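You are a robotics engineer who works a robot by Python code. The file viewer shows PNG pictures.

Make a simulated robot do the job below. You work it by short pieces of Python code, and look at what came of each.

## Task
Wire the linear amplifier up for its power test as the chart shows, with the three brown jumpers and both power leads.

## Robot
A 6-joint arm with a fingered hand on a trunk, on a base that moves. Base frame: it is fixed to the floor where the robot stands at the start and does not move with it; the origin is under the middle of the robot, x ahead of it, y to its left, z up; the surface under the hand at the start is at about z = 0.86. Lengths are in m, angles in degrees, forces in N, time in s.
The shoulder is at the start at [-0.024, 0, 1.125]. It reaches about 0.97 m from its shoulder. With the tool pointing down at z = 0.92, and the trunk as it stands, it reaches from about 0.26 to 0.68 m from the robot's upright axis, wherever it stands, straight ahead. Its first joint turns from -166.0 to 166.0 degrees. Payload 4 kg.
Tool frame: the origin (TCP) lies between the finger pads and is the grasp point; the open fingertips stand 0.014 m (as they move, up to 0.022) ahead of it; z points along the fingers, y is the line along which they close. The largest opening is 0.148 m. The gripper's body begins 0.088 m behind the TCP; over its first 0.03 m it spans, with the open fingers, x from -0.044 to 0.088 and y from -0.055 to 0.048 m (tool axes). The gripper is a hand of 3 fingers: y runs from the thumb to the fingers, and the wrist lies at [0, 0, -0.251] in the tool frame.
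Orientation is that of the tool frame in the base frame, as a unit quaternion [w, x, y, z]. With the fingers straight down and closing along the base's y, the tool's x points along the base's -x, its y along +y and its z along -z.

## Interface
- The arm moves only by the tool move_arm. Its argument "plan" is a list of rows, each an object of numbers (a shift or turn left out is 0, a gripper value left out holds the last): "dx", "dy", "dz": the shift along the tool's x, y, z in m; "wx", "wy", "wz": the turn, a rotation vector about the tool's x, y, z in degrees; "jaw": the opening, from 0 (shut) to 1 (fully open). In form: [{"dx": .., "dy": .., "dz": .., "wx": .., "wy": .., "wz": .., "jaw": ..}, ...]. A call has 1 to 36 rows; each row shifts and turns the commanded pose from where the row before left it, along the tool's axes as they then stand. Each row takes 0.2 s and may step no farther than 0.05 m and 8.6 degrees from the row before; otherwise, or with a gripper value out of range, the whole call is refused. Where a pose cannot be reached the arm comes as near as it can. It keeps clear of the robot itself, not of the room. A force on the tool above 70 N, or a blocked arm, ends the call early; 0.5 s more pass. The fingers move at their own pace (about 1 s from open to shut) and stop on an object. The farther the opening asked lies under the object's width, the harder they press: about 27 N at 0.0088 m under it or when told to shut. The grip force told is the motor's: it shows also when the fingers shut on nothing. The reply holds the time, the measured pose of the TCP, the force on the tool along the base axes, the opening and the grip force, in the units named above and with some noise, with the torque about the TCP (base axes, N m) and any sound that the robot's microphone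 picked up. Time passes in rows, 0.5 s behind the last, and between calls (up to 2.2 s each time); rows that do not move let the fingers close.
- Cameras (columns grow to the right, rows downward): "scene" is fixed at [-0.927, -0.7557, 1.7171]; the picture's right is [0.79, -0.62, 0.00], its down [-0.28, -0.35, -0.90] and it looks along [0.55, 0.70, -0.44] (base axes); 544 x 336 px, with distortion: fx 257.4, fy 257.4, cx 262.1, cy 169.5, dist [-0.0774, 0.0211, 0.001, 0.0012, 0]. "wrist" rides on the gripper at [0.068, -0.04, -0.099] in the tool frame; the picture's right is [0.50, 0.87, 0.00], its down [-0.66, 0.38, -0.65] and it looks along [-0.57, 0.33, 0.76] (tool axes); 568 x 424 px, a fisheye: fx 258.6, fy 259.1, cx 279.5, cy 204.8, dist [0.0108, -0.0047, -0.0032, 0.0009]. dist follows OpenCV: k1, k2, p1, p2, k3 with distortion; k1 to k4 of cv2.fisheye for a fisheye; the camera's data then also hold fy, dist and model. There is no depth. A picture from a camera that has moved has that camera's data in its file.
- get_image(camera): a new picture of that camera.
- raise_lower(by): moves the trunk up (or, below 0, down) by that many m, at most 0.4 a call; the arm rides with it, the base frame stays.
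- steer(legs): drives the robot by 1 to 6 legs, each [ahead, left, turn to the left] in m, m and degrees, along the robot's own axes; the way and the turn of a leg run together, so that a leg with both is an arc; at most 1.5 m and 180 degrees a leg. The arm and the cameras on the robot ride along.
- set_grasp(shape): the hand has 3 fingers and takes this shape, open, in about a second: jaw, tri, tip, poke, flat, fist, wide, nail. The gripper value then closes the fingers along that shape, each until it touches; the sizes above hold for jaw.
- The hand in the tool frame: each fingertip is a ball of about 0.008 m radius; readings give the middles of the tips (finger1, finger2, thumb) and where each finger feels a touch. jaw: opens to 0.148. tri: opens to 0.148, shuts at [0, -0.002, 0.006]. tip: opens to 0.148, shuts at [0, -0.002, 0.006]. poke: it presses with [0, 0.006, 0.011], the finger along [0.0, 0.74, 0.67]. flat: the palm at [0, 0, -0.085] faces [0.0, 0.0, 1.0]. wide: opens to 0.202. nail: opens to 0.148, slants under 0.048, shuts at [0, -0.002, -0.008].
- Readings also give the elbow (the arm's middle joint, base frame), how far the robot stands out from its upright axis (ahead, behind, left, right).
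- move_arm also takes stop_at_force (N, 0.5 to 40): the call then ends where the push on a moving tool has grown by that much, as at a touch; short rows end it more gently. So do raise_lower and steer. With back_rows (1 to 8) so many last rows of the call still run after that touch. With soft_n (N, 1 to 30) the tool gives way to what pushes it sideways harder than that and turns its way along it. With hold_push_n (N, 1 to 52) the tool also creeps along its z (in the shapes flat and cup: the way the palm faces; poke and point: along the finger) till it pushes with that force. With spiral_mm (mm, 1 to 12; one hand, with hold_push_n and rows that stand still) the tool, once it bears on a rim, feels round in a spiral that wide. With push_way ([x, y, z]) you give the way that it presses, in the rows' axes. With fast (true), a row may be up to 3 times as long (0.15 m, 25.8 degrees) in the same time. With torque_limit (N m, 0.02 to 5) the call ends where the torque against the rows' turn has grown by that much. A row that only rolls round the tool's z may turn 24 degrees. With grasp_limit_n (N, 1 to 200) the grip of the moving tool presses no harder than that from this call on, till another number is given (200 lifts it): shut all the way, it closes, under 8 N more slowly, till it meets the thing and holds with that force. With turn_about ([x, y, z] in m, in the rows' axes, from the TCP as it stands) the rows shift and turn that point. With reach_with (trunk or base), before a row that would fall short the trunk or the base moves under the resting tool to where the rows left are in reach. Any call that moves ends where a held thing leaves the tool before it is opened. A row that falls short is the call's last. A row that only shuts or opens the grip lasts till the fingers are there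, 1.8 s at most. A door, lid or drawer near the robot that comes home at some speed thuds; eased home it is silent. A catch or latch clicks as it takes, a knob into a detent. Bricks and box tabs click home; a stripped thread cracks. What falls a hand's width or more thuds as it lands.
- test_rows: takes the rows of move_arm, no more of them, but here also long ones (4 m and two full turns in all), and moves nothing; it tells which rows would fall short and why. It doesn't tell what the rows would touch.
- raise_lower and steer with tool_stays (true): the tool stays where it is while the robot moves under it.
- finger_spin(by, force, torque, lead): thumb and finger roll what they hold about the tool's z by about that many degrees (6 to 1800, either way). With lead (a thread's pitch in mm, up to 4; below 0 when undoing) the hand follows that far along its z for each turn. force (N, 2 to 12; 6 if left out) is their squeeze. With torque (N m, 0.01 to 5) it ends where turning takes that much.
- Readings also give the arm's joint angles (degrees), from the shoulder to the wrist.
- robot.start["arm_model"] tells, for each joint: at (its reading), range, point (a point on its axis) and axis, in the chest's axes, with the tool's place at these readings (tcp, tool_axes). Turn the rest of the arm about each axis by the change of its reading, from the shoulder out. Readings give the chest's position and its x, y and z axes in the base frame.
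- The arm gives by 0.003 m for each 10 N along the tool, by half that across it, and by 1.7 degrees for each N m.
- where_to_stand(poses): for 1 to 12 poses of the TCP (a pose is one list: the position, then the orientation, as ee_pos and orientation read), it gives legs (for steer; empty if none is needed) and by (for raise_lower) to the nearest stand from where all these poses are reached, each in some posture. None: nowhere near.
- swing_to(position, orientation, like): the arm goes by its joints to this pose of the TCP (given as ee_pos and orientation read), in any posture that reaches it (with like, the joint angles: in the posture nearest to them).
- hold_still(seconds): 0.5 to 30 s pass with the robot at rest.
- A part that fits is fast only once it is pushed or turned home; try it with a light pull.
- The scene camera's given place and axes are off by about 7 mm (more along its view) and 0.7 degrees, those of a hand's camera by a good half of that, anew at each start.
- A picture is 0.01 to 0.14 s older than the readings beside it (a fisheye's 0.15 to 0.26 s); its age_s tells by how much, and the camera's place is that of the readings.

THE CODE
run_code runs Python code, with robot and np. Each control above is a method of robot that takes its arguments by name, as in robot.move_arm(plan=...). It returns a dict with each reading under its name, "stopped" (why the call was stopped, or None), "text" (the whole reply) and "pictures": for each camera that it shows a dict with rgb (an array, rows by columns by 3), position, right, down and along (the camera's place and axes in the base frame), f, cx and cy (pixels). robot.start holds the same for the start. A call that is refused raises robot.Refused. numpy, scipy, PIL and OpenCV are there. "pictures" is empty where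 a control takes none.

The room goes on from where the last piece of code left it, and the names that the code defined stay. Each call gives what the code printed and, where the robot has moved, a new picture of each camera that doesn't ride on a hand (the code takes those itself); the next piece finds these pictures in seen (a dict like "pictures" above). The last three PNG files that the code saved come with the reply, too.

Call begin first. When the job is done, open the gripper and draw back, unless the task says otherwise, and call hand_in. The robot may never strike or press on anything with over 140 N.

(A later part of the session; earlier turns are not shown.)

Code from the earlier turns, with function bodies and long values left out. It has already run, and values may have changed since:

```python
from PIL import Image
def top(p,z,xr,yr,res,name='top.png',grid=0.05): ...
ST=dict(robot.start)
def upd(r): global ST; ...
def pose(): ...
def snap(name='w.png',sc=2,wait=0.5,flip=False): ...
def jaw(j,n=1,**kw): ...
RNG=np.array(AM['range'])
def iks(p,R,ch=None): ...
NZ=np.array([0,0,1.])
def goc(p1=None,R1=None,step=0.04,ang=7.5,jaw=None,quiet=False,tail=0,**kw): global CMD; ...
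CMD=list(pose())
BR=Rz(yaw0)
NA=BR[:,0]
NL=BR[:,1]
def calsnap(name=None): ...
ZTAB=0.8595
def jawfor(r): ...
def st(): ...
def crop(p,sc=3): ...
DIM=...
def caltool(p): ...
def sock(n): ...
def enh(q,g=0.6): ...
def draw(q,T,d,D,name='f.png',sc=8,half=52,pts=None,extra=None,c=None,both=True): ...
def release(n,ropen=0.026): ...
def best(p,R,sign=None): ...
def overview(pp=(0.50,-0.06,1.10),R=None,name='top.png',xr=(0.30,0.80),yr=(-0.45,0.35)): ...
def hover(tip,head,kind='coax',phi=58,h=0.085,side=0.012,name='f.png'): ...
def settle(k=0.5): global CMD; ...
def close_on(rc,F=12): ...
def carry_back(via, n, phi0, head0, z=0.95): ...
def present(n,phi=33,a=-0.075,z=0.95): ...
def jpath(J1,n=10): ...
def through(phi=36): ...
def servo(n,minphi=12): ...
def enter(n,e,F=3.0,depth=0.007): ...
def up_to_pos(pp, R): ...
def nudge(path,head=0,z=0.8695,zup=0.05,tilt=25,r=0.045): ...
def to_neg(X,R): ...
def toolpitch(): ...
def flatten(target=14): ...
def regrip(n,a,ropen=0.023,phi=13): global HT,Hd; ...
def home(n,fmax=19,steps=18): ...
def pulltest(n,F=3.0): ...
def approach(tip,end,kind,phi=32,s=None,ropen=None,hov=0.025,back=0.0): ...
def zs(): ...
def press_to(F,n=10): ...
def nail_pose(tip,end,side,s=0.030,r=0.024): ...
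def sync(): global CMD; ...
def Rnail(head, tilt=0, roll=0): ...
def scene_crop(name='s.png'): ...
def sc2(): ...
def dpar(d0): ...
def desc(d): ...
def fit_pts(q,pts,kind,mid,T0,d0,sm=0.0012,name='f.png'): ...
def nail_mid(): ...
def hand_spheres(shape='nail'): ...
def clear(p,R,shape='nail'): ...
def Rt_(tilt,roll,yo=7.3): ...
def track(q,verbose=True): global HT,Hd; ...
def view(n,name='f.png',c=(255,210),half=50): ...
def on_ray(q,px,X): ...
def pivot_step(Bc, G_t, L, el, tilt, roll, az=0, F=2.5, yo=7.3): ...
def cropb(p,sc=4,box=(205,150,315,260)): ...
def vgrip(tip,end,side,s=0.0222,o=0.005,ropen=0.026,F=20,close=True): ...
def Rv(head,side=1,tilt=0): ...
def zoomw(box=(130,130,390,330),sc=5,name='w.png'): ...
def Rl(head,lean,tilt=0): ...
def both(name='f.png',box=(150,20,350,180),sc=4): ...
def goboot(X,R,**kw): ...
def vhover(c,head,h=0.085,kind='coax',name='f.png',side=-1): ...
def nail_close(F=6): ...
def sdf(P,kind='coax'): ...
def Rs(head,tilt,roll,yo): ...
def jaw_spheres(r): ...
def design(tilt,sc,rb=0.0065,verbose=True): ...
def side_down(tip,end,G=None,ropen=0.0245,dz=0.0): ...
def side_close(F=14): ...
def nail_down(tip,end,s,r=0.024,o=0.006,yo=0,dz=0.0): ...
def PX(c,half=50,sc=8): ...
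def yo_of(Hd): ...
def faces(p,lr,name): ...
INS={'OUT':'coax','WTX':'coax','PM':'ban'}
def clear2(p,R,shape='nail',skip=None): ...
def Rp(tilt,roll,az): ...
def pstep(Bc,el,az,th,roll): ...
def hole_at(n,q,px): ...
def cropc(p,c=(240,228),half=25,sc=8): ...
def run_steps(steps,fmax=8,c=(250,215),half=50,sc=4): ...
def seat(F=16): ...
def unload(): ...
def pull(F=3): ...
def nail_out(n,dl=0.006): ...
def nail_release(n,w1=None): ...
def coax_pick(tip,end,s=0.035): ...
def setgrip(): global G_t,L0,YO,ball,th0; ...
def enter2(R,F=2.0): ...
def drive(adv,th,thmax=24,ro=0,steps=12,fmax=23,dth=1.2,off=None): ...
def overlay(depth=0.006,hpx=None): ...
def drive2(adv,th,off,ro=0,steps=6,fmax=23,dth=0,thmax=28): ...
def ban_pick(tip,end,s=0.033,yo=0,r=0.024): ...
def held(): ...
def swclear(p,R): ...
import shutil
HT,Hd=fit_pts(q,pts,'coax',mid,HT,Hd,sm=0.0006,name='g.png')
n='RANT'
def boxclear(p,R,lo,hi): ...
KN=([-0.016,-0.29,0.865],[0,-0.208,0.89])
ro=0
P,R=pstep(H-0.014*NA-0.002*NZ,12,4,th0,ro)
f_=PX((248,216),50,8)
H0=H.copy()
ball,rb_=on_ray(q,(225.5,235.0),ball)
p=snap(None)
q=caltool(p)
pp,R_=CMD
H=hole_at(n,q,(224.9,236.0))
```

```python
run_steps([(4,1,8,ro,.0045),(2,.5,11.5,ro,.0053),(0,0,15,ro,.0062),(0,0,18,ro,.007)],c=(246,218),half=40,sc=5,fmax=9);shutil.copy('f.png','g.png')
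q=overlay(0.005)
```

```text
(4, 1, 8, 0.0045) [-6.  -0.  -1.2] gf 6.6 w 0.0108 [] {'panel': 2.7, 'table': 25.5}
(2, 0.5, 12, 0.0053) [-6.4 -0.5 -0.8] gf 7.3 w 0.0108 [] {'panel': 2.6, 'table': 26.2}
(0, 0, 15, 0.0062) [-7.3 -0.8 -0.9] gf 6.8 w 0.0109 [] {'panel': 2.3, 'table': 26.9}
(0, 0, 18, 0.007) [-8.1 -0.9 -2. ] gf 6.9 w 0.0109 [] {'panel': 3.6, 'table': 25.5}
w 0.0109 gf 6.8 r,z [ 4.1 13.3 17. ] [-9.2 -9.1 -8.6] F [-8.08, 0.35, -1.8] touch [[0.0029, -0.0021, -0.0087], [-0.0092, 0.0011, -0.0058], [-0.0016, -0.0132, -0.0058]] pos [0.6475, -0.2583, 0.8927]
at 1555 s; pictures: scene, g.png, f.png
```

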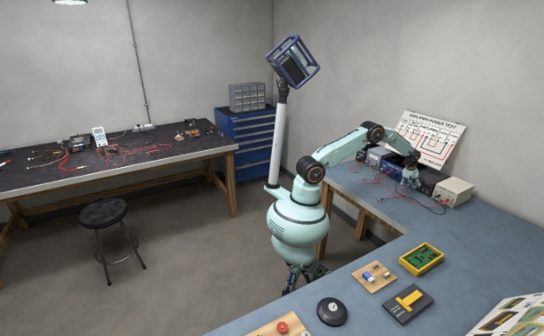

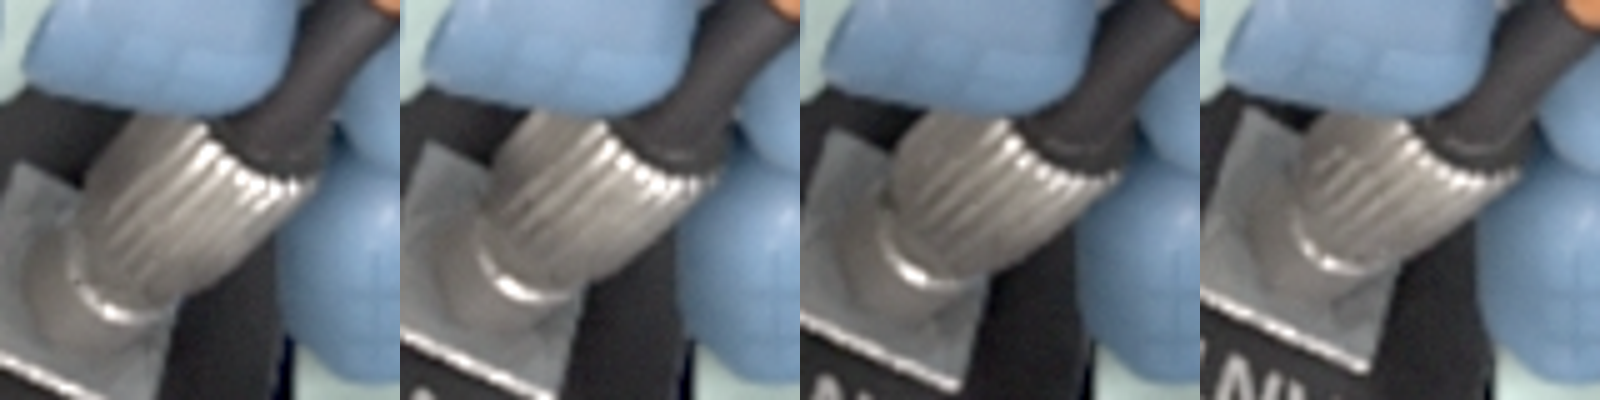

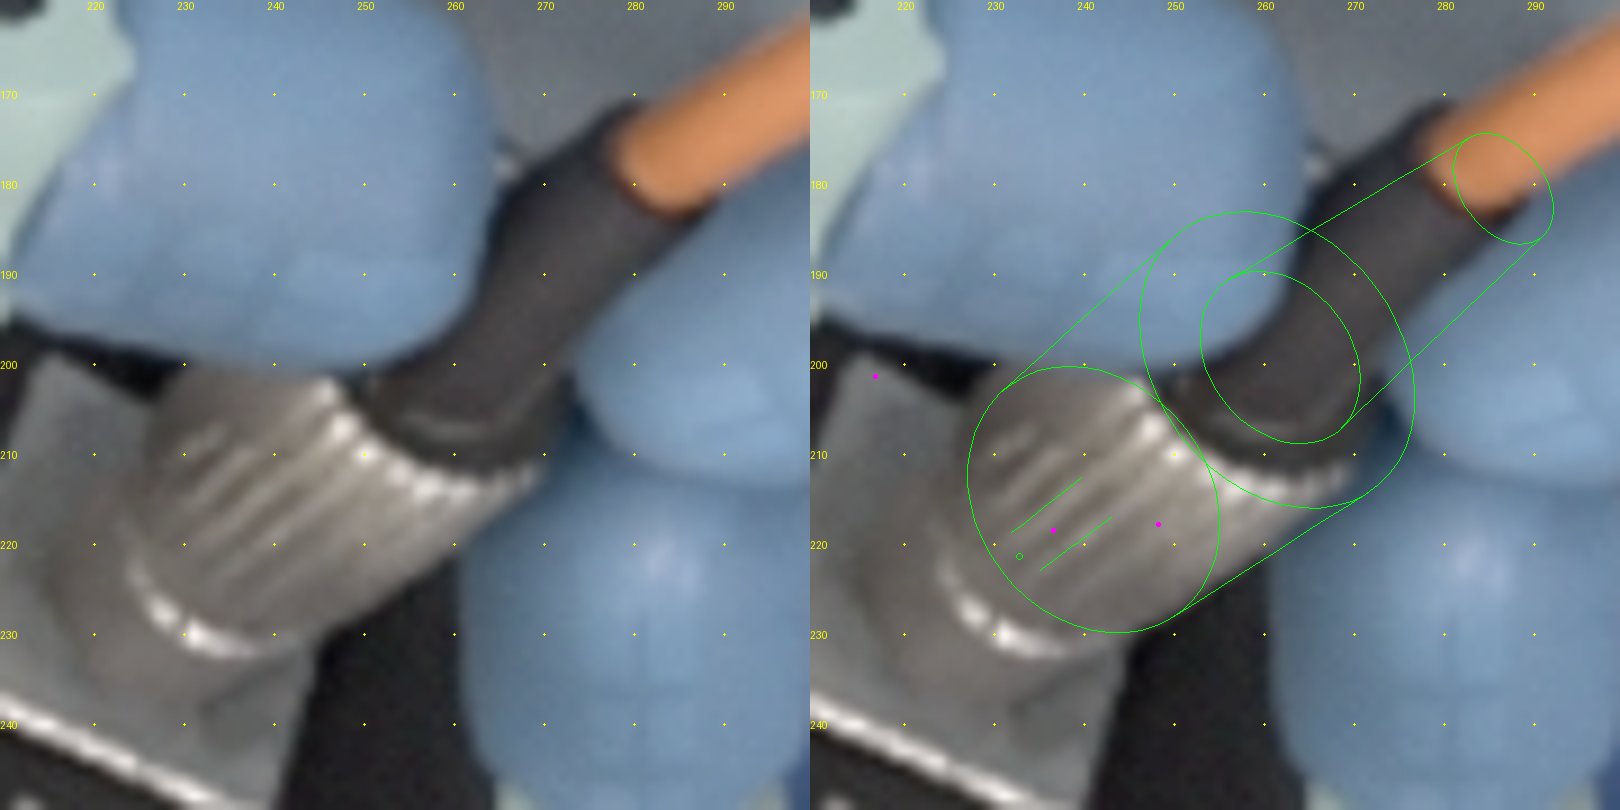

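```python
jaw(0.0,1,grasp_limit_n=9);st()
off=0.0011*NL-0.0012*NZ
adv,th,sn=drive2(0.007,18,off,ro,steps=7,dth=1.0,thmax=24,fmax=21);st();print(boxclear(*pose(),*KN))
```

```text
w 0.0109 gf 9.1 r,z [ 4.1 13.3 17. ] [-9.2 -9.1 -8.6] F [-8.04, 0.44, -1.96] touch [[0.0033, -0.0018, -0.0096], [-0.0095, 0.001, -0.0048], [-0.0016, -0.0125, -0.0057]] pos [0.6475, -0.2584, 0.8927]  
0.008 19.0 [-10.9  -2.1  -1.4] gf 9.0 w 0.011 [] {'panel': 5.2, 'table': 22.4}
0.009 20.0 [-11.3  -1.7  -1.7] gf 9.1 w 0.011 [] {'panel': 5.5, 'table': 22.0}
0.01 21.0 [-13.   -1.8  -2.2] gf 9.1 w 0.011 [] {'panel': 7.3, 'table': 21.4}
0.011 22.0 [-15.2  -2.9  -2.6] gf 9.0 w 0.0113 [] {'panel': 7.9, 'table': 20.8}
0.012 23.0 [-10.   -1.6  -2.4] gf 8.7 w 0.0111 ['heard: snap'] {'panel': 5.9, 'table': 20.3}
0.013 24 [-12.4  -1.8  -2.3] gf 9.0 w 0.0112 [] {'panel': 5.1, 'table': 19.5}
0.014 24 [-13.6  -2.1  -3.3] gf 9.3 w 0.0111 [] {'panel': 5.2, 'table': 19.9}
w 0.0111 gf 9.3 r,z [ 4.7 12.6 17. ] [-9.9 -9.8 -8.6] F [-13.78, 0.36, -3.27] touch [[0.0021, -0.0023, -0.0101], [-0.0089, 0.0013, -0.005], [-0.0025, -0.0127, -0.0049]] pos [0.6531, -0.2588, 0.8903]  
17.3
at 1564 s; pictures: scene, f.png
```

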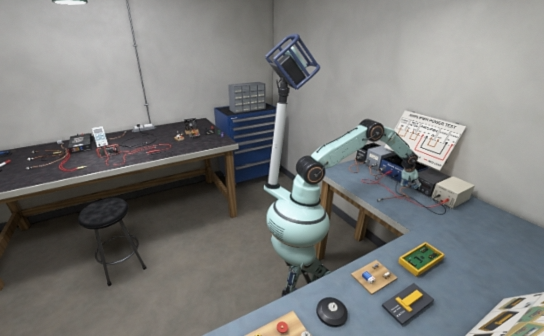

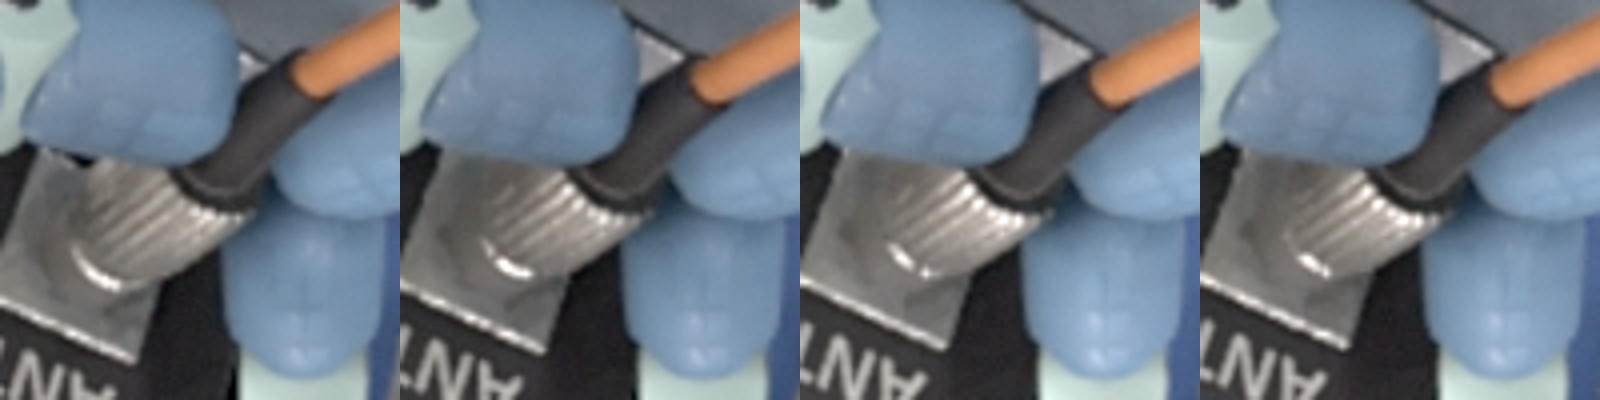

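```python
unload();pull(2.0);INS[n]='coax'
unload()
p=nail_release(n,w1=0.017)
```

```text
unloaded [ 0.9 -0.1  0.2]
pull [3.4 0.9 0.8] moved -0.4 []
unloaded [-0.7 -0.4  0.1]
loose [-0.4 -0.4 -0.2] {'panel': 3.3, 'table': 20.4} [None, None, [-0.003, -0.0146, -0.0069]]
[ 0.3 -0.8 -0.8]
{'panel': 10.4, 'table': 13.8} None
[ 0.1 -0.5  0.3] None
[ 0.2 -0.4 -0.2] None
at 1578 s; pictures: scene, w.png, f.png
```

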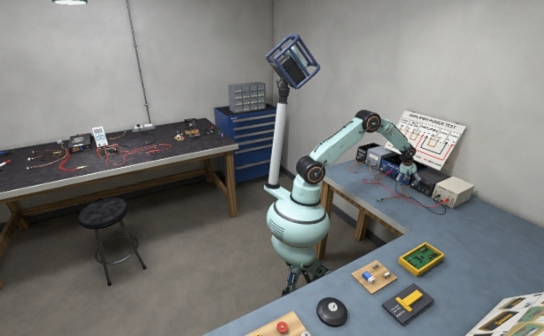

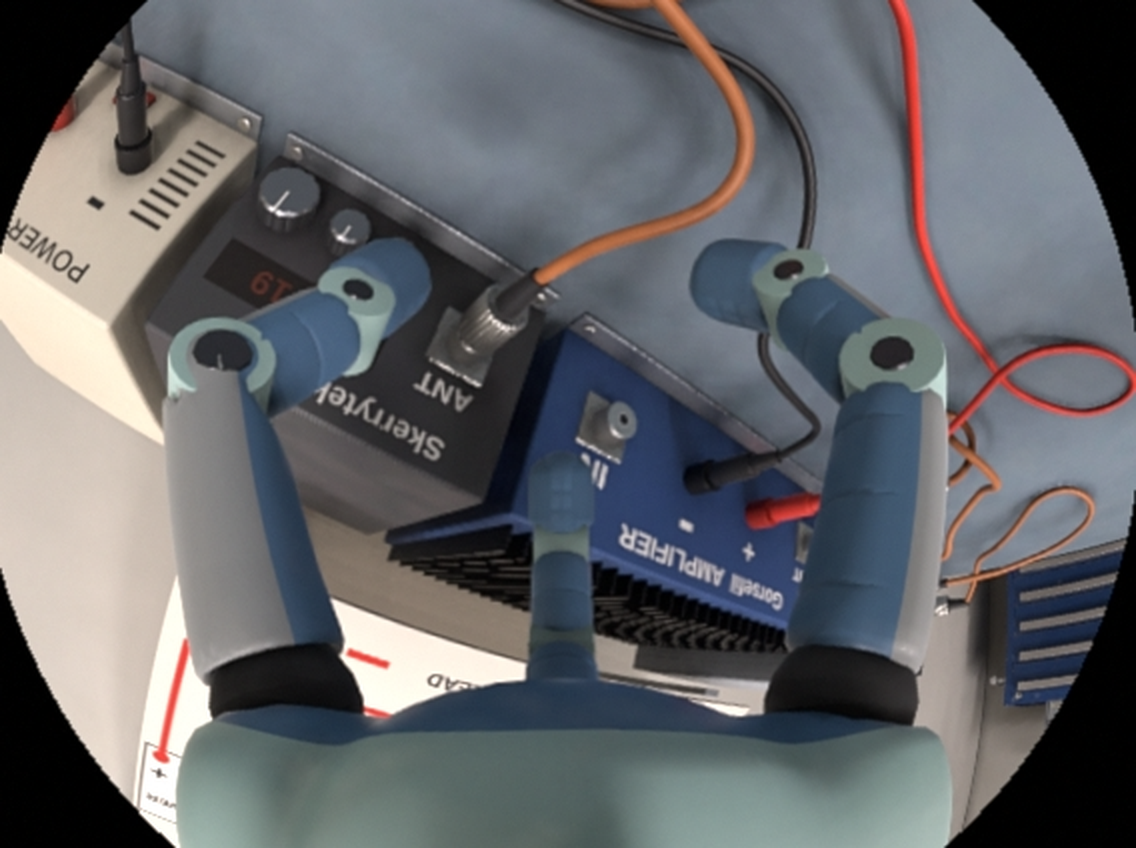

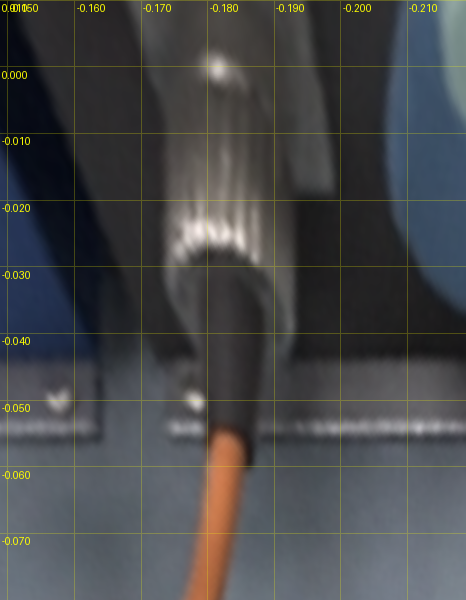

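```python
goc(CMD[0]-0.04*NA+[0,0,0.04],quiet=True,step=0.015)
goc(np.array([0.50,-0.2,1.02]),Rnail(-70),quiet=True,jaw=0.9)
goc(np.array([0.47,-0.15,1.01]),Rnail(-150),quiet=True)
p=calsnap('w.png')
top(p,ZTAB+0.004,(0.30,0.72),(-0.40,0.06),0.0005,'f.png',0.05);print(ST['joint angles'])
```

```text
[17.8, 21.9, 0.0, 97.2, 2.8, 53.5, 40.5]
at 1584 s; pictures: scene, w.png, f.png
```

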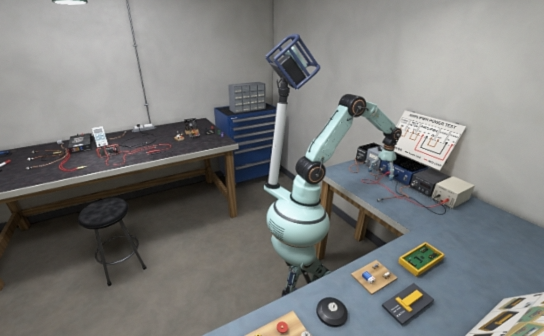

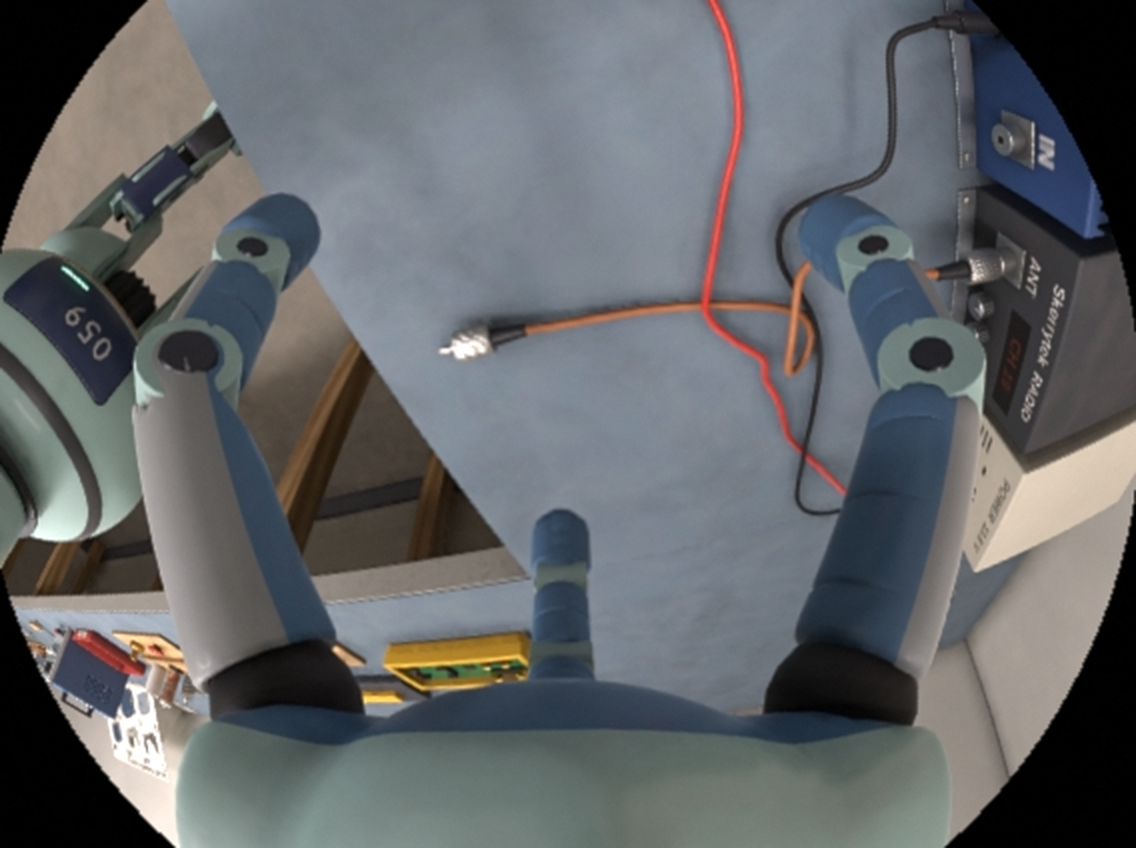

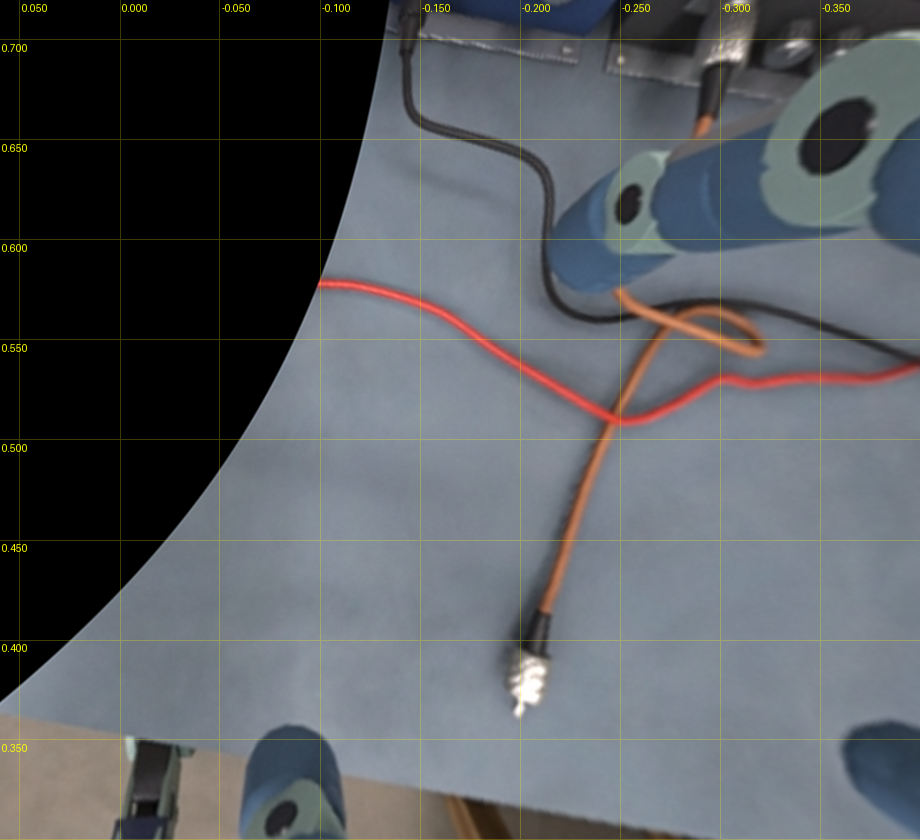

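```python
upd(robot.set_grasp(shape='jaw'));sync()
print(iks(np.array([0.39,-0.2,0.95]),Rv(165)),iks(np.array([0.5,-0.115,0.88]),Rv(40)))
goc(np.array([0.45,-0.17,1.0]),Rnail(-90),quiet=True)
goc(np.array([0.42,-0.19,0.98]),Rv(165),quiet=True)
p=vhover((0.39,-0.205),165,kind='coax',side=1);print(ST['joint angles'])
```

```text
[(array([  26.,   21.,    0.,  112.,    5.,   41., -105.]), 35.0), (array([  26.,   21.,    0.,  112., -175.,  -41.,   75.]), -11.0)] [(array([12., 36.,  0., 96.,  3., 40., 36.]), 51.0), (array([  12.,   36.,    0.,   96., -177.,  -40., -144.]), -13.0)]
[27.0, 21.7, 0.0, 111.7, 5.5, 40.1, -106.1]
at 1591 s; pictures: scene, w.png, f.png
```

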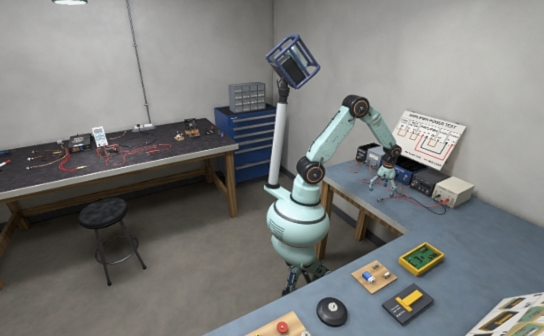

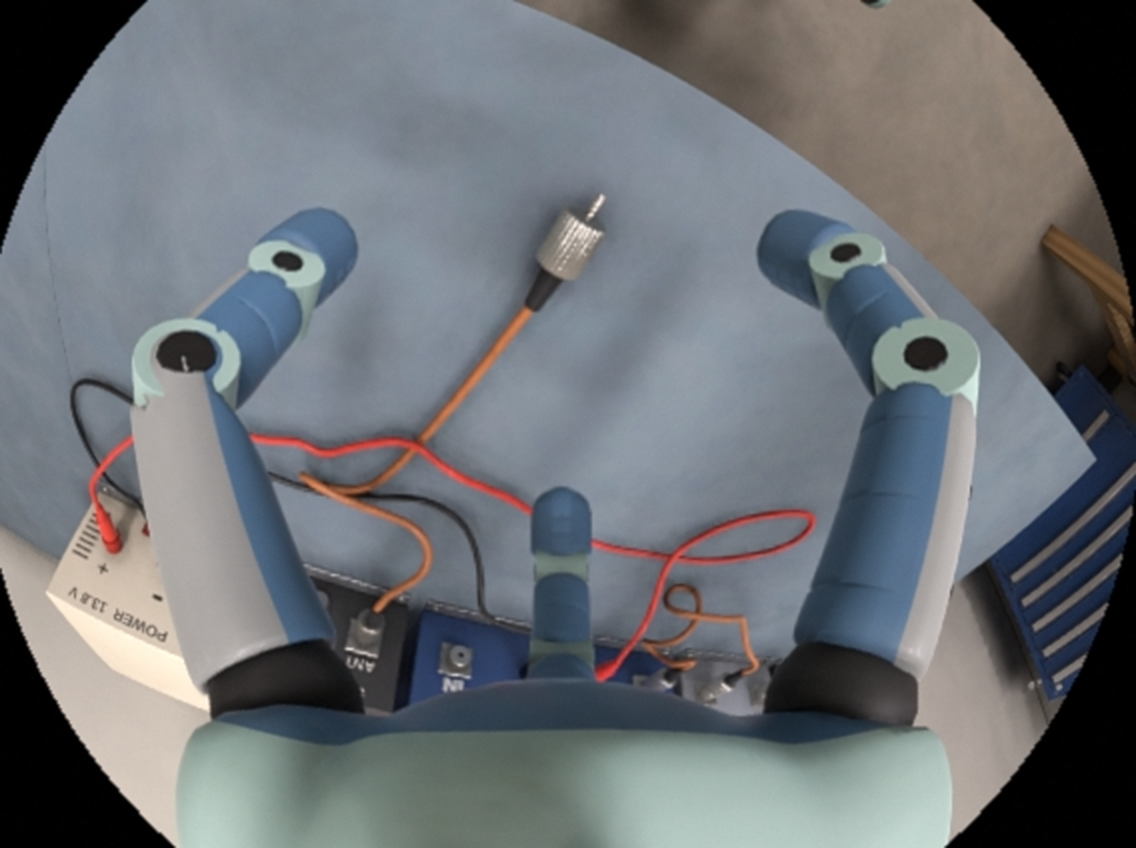

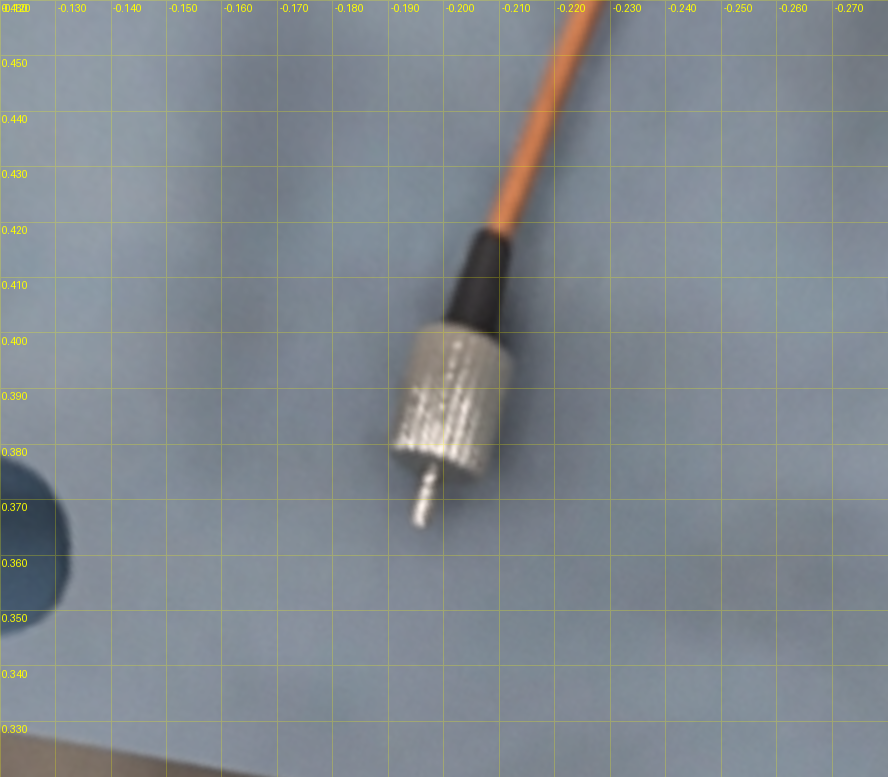

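```python
X,R,head=vgrip((0.3655,-0.1953),(0.417,-0.2095),1)
a=crop(snap(None))
goc(CMD[0]+[0,0,-0.0007],quiet=True)
jaw(0,4,grasp_limit_n=11);st();b=crop(snap(None))
goc(CMD[0]+[0,0,0.010],quiet=True,step=0.004,tail=1);st();c=crop(snap(None))
Image.fromarray(np.hstack([a,b,c])).save('f.png')
```

```text
164.58496901281723 (array([  26.,   29.,    0.,  114.,    7.,   30., -106.]), 33.0)
t 1599.8 pos [0.3885, -0.1986, 0.875] F [-0.5, 0.2, 0.3] w 0.0364 gf 0.0 J [25.9, 29.4, 0.0, 113.6, 6.7, 30.5, -106.1] stopped in row 23: the force on the tool changed by as much as was ask
   err mm [0. 0. 0.] deg [0. 0. 0.]
off mm [ 0.3 -2.2  1.5] tips z [0.871  0.8689 0.8693]
w 0.0364 gf 0.0 r,z [25.6 25.3 25.5] [4.1 6.1 5.7] F [-0.5, 0.2, 0.3] touch [None, [-0.0227, 0.0102, 0.0156], None] pos [0.3885, -0.1986, 0.875] stopped in row 23: the force on the tool changed by as much as was asked; the commanded pose now lies on the row's line, as far along as the tool got 
w 0.0215 gf 11.2 r,z [17.8 16.6 16.7] [5.1 5.8 4.8] F [-0.12, -0.5, 0.89] touch [[0.0105, 0.0065, 0.0053], [-0.011, 0.0051, 0.0053], [0.0001, -0.0118, 0.0051]] pos [0.3886, -0.1985, 0.8748]  
w 0.0214 gf 11.3 r,z [17.8 16.6 16.7] [5.1 5.8 4.8] F [0.3, -0.6, -1.8] touch [[0.0111, 0.0051, 0.0054], [-0.0108, 0.0045, 0.0052], [-0.0012, -0.0115, 0.0045]] pos [0.3893, -0.1983, 0.8851]
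at 1604 s; pictures: scene, f.png
```

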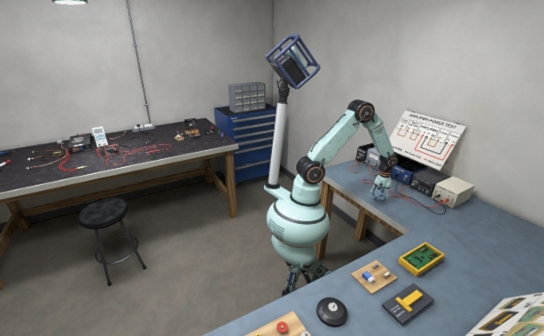

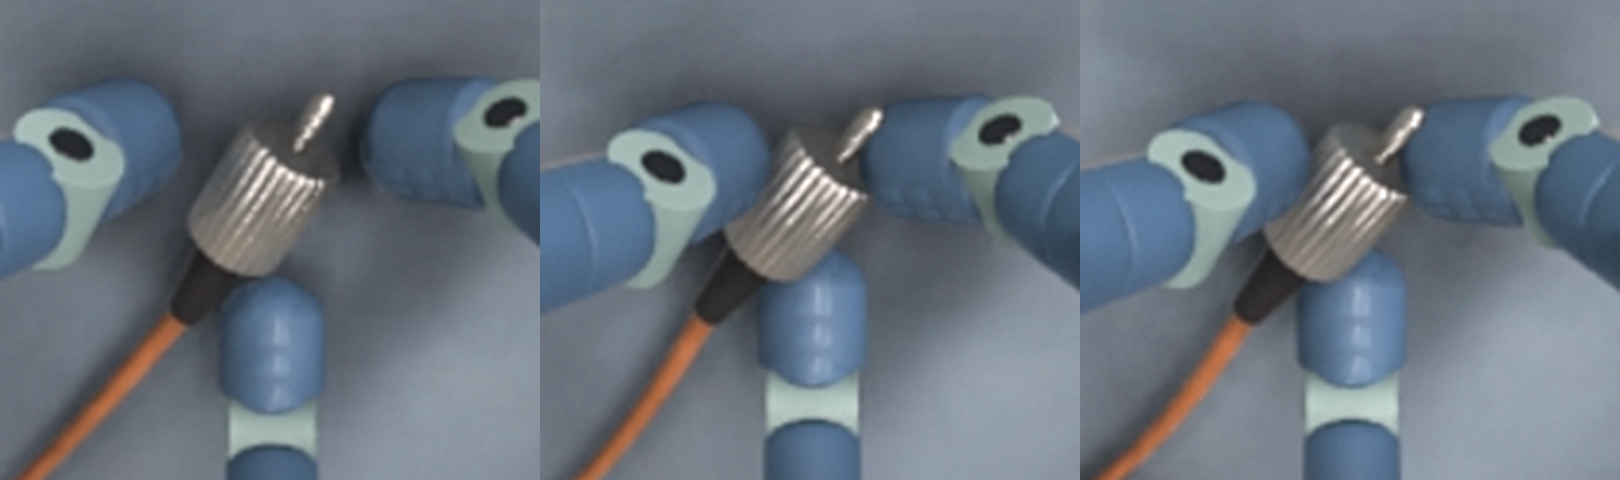

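```python
for (x,y,h) in [(0.395,-0.16,130),(0.42,-0.125,95),(0.455,-0.11,65),(0.485,-0.10,45)]:
    goc(np.array([x,y,0.884]),Rv(h),quiet=True,step=0.008,ang=4);st()
upd(robot.hold_still(seconds=0.5))
p=calsnap('w.png');print(ST['joint angles'])
```

```text
w 0.0214 gf 11.3 r,z [17.8 16.6 16.7] [5.1 5.8 4.8] F [-0.2, 0.4, -0.5] touch [[0.0111, 0.0057, 0.0043], [-0.011, 0.0045, 0.0044], [0.0001, -0.0102, 0.0046]] pos [0.3935, -0.1588, 0.884]  
w 0.0219 gf 11.0 r,z [17.7 16.6 16.7] [5.1 5.8 4.8] F [0.0, 0.1, -0.6] touch [[0.0114, 0.0052, 0.0054], [-0.011, 0.0052, 0.0048], [0.0, -0.0122, 0.0052]] pos [0.4214, -0.1245, 0.8842]  
w 0.0219 gf 11.1 r,z [18.  16.8 16.7] [5.1 4.9 4.8] F [-0.1, 0.4, -0.6] touch [[0.011, 0.0052, 0.0051], [-0.0112, 0.0053, 0.005], [0.0003, -0.0122, 0.005]] pos [0.4545, -0.1088, 0.8842]  
w 0.0219 gf 11.4 r,z [18.  16.8 16.7] [5.1 4.9 4.8] F [0.8, -1.1, -0.1] touch [[0.0102, 0.0063, 0.0058], [-0.011, 0.0055, 0.0047], [0.0008, -0.012, 0.0038]] pos [0.4856, -0.0994, 0.8854]  
[11.0, 33.6, 0.0, 100.6, 2.0, 38.2, 32.4]
at 1613 s; pictures: scene, w.png
```

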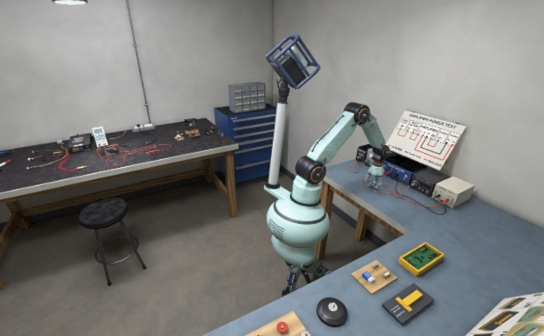

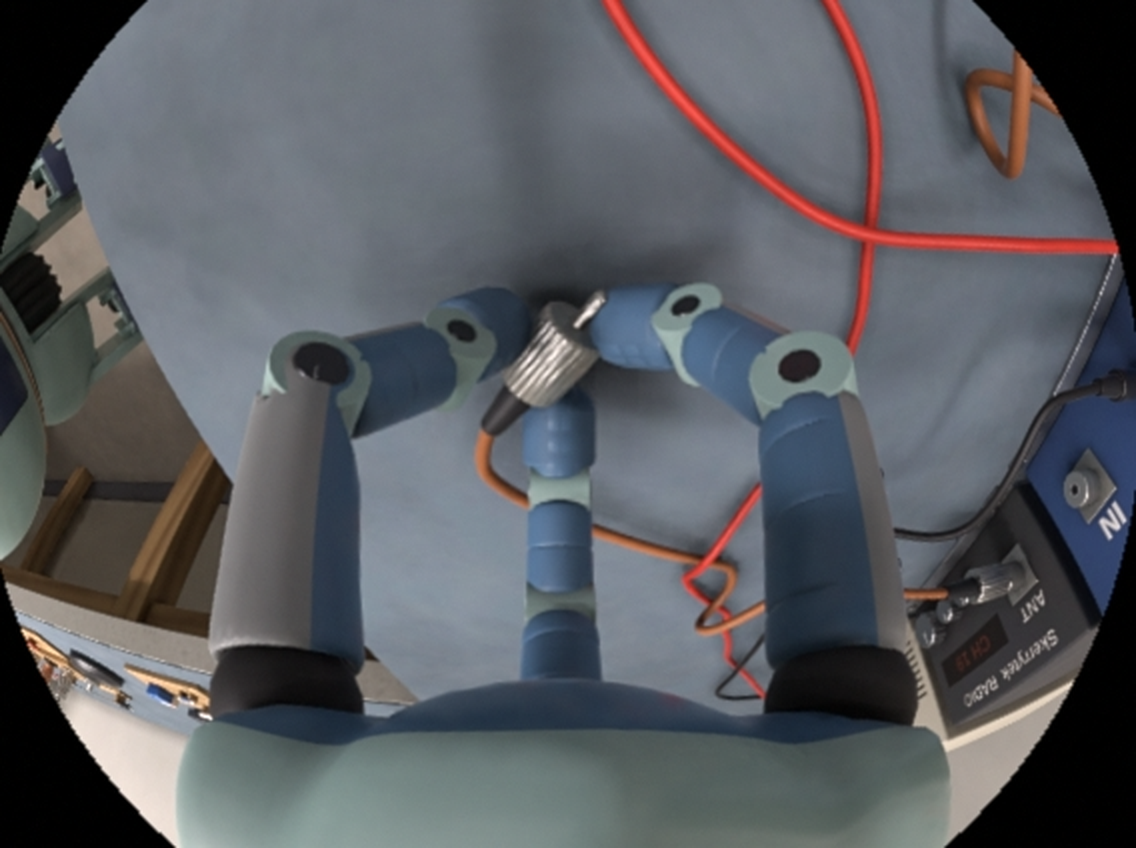

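```python
goc(CMD[0]+[0,0,-0.013],step=0.001,stop_at_force=1.5,quiet=True);st()
jaw(jawfor(0.021),2);jaw(jawfor(0.027),2)
goc(CMD[0]+[0,0,0.03],quiet=True,step=0.005)
goc(CMD[0]+[0,0,0.05],quiet=True,step=0.02)
upd(robot.set_grasp(shape='nail'));sync()
goc(np.array([0.48,-0.11,0.97]),Rnail(-50),quiet=True)
print(ST['joint angles'])
p=vhover((0.48,-0.11),35,kind='coax');print(ST['joint angles'])
```

```text
t 1616.1 pos [0.4855, -0.0997, 0.8742] F [0.4, 0.6, 0.0] w 0.0218 gf 10.9 J [11.0, 34.6, 0.0, 100.8, 2.1, 37.0, 32.3] stopped in row 14: the force on the tool changed by as much as was ask
   err mm [0. 0. 0.] deg [0. 0. 0.]
w 0.0218 gf 10.9 r,z [17.7 16.8 16.7] [4.9 4.9 4.8] F [0.4, 0.6, 0.0] touch [[0.0106, 0.0062, 0.0046], [-0.0114, 0.005, 0.0055], [0.0004, -0.0114, 0.0061]] pos [0.4855, -0.0997, 0.8742] stopped in row 14: the force on the tool changed by as much as was asked; the commanded pose now lies on the row's line, as far along as the tool got 
[12.7, 24.7, 0.0, 99.7, 2.2, 48.2, -54.0]
[12.5, 27.1, 0.0, 100.3, 2.2, 45.4, -138.8]
at 1629 s; pictures: scene, w.png, f.png
```

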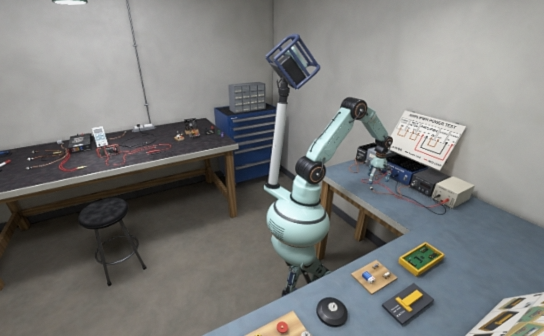

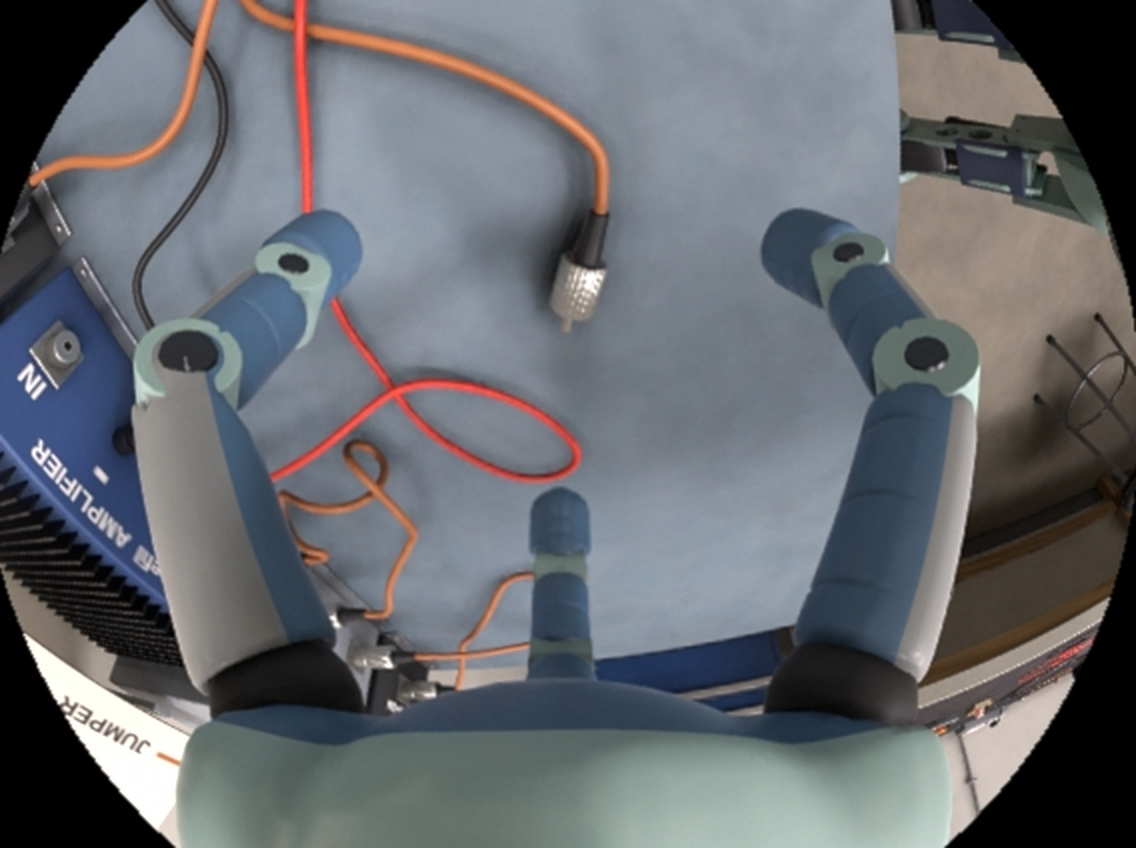

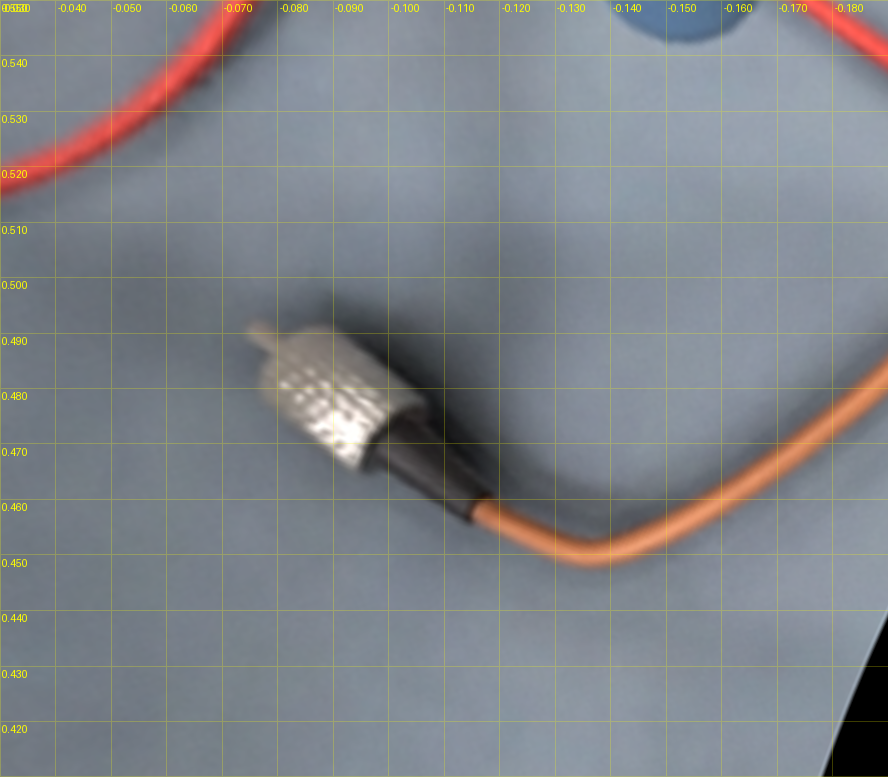

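```python
def coax_pick(tip,end,s=0.0385,yo=10):
    X,R,head=nail_down(tip,end,s,r=0.0255,o=0.005,yo=yo)
    goc(CMD[0]+[0,0,0.0008],quiet=True)
    a=crop(snap(None))
    jaw(0.0,5,grasp_limit_n=7);st();b=crop(snap(None))
    goc(CMD[0]+[0,0,0.014],quiet=True,step=0.004,tail=1);st();c=crop(snap(None))
    Image.fromarray(np.hstack([a,b,c])).save('f.png');return head
c=iks(np.array([0.463,-0.102,0.86]),Rnail(59));print(c,RNG)
if max(k[1] for k in c)>6:
    head=coax_pick((0.4912,-0.0748),(0.4583,-0.1168),s=0.0385,yo=7);print(ST['joint angles'])
```

```text
[(array([  12.,   34.,    0.,  105.,    3.,   33., -163.]), 9.0), (array([  12.,   34.,    0.,  105., -177.,  -33.,   17.]), -13.0)] [[-164.  164.]
 [ -84.  118.]
 [   0.    0.]
 [   2.  147.]
 [-164.  164.]
 [-115.  115.]
 [-172.  172.]]
t 1637.7 pos [0.4625, -0.1042, 0.8604] F [-0.4, -0.4, 0.7] w 0.0351 gf 0.2 J [12.1, 34.3, 0.0, 105.4, 3.4, 33.0, -163.9] stopped in row 25: the force on the tool changed by as much as was ask
   err mm [0. 0. 0.] deg [0. 0. 0.]
head 51.9 off mm [-1.  -2.2  0.9] tips z [0.8682 0.8687 0.8685]
w 0.0351 gf 0.2 r,z [25.6 25.1 25.8] [-7.9 -8.2 -8.1] F [-0.4, -0.4, 0.7] touch None pos [0.4625, -0.1042, 0.8604] stopped in row 25: the force on the tool changed by as much as was asked; the commanded pose now lies on the row's line, as far along as the tool got 
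w 0.0131 gf 7.6 r,z [ 4.3 11.9 17.9] [-10.  -10.9  -9.5] F [0.07, -0.2, -0.02] touch [[0.0018, -0.0007, -0.0097], [-0.0077, 0.0022, -0.0105], [-0.0009, -0.012, -0.009]] pos [0.4617, -0.1018, 0.8613]  
w 0.0113 gf 6.7 r,z [ 5.4 12.2 18.2] [ -9.6 -10.1  -8.9] F [0.4, -0.3, -0.4] touch [[0.0021, -0.0023, -0.0087], [-0.0092, 0.0021, -0.0091], [-0.0012, -0.0116, -0.01]] pos [0.4613, -0.1032, 0.8744]  
[12.2, 32.5, 0.0, 105.4, 3.2, 34.7, -163.8]
at 1643 s; pictures: scene, f.png
```

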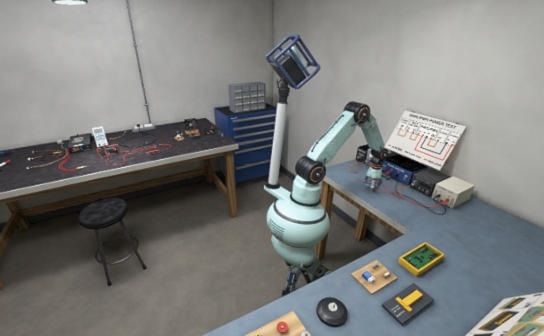

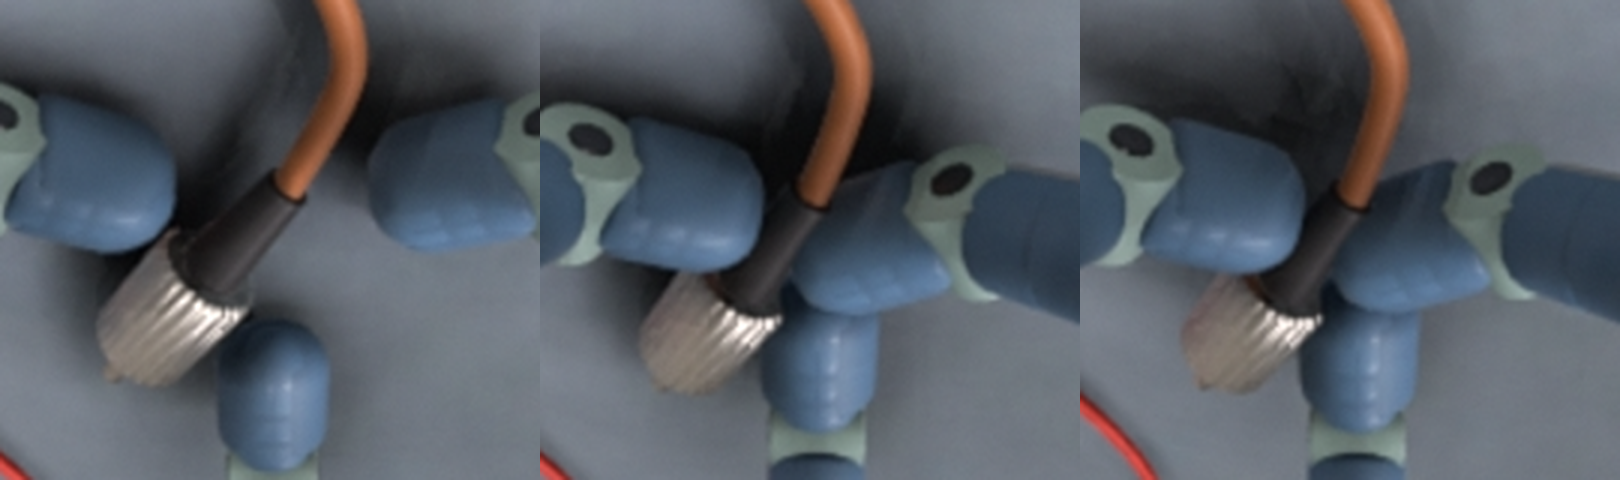

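```python
goc(CMD[0]+[0,0,0.022],quiet=True,step=0.004,tail=1);st()
goc(np.array([0.50,-0.135,0.903]),Rnail(28),quiet=True,step=0.008,ang=4,tail=1);st()
goc(np.array([0.565,-0.17,0.903]),Rnail(0),quiet=True,step=0.008,ang=4,tail=2);st()
p=calsnap('w.png');q=caltool(p)
mid=nail_mid();print(mid)
draw(enh(q),HT,Hd,DIM['coax'],'f.png',half=50,sc=8,c=(255,208))
```

```text
w 0.0113 gf 6.8 r,z [ 5.4 12.2 18.2] [ -9.6 -10.1  -8.9] F [-0.1, -0.6, -0.5] touch [[0.0028, -0.002, -0.0089], [-0.0089, 0.0011, -0.0087], [-0.0013, -0.0118, -0.0091]] pos [0.4619, -0.1031, 0.8956]  
w 0.0111 gf 6.9 r,z [ 4.2 13.  18.2] [-8.3 -8.9 -8.9] F [0.6, 0.1, 1.3] touch [[0.0026, -0.0019, -0.0088], [-0.0096, 0.0016, -0.0089], [-0.0005, -0.0117, -0.0087]] pos [0.4979, -0.1351, 0.9016]  
w 0.0111 gf 7.1 r,z [ 4.2 13.  18.2] [-8.3 -8.9 -8.9] F [0.43, 0.32, -0.48] touch [[0.0026, -0.0025, -0.009], [-0.0083, 0.0018, -0.0095], [-0.0006, -0.0123, -0.0088]] pos [0.5638, -0.1691, 0.9022]  
[-0.0023 -0.0067 -0.0088]
at 1650 s; pictures: scene, w.png, f.png
```

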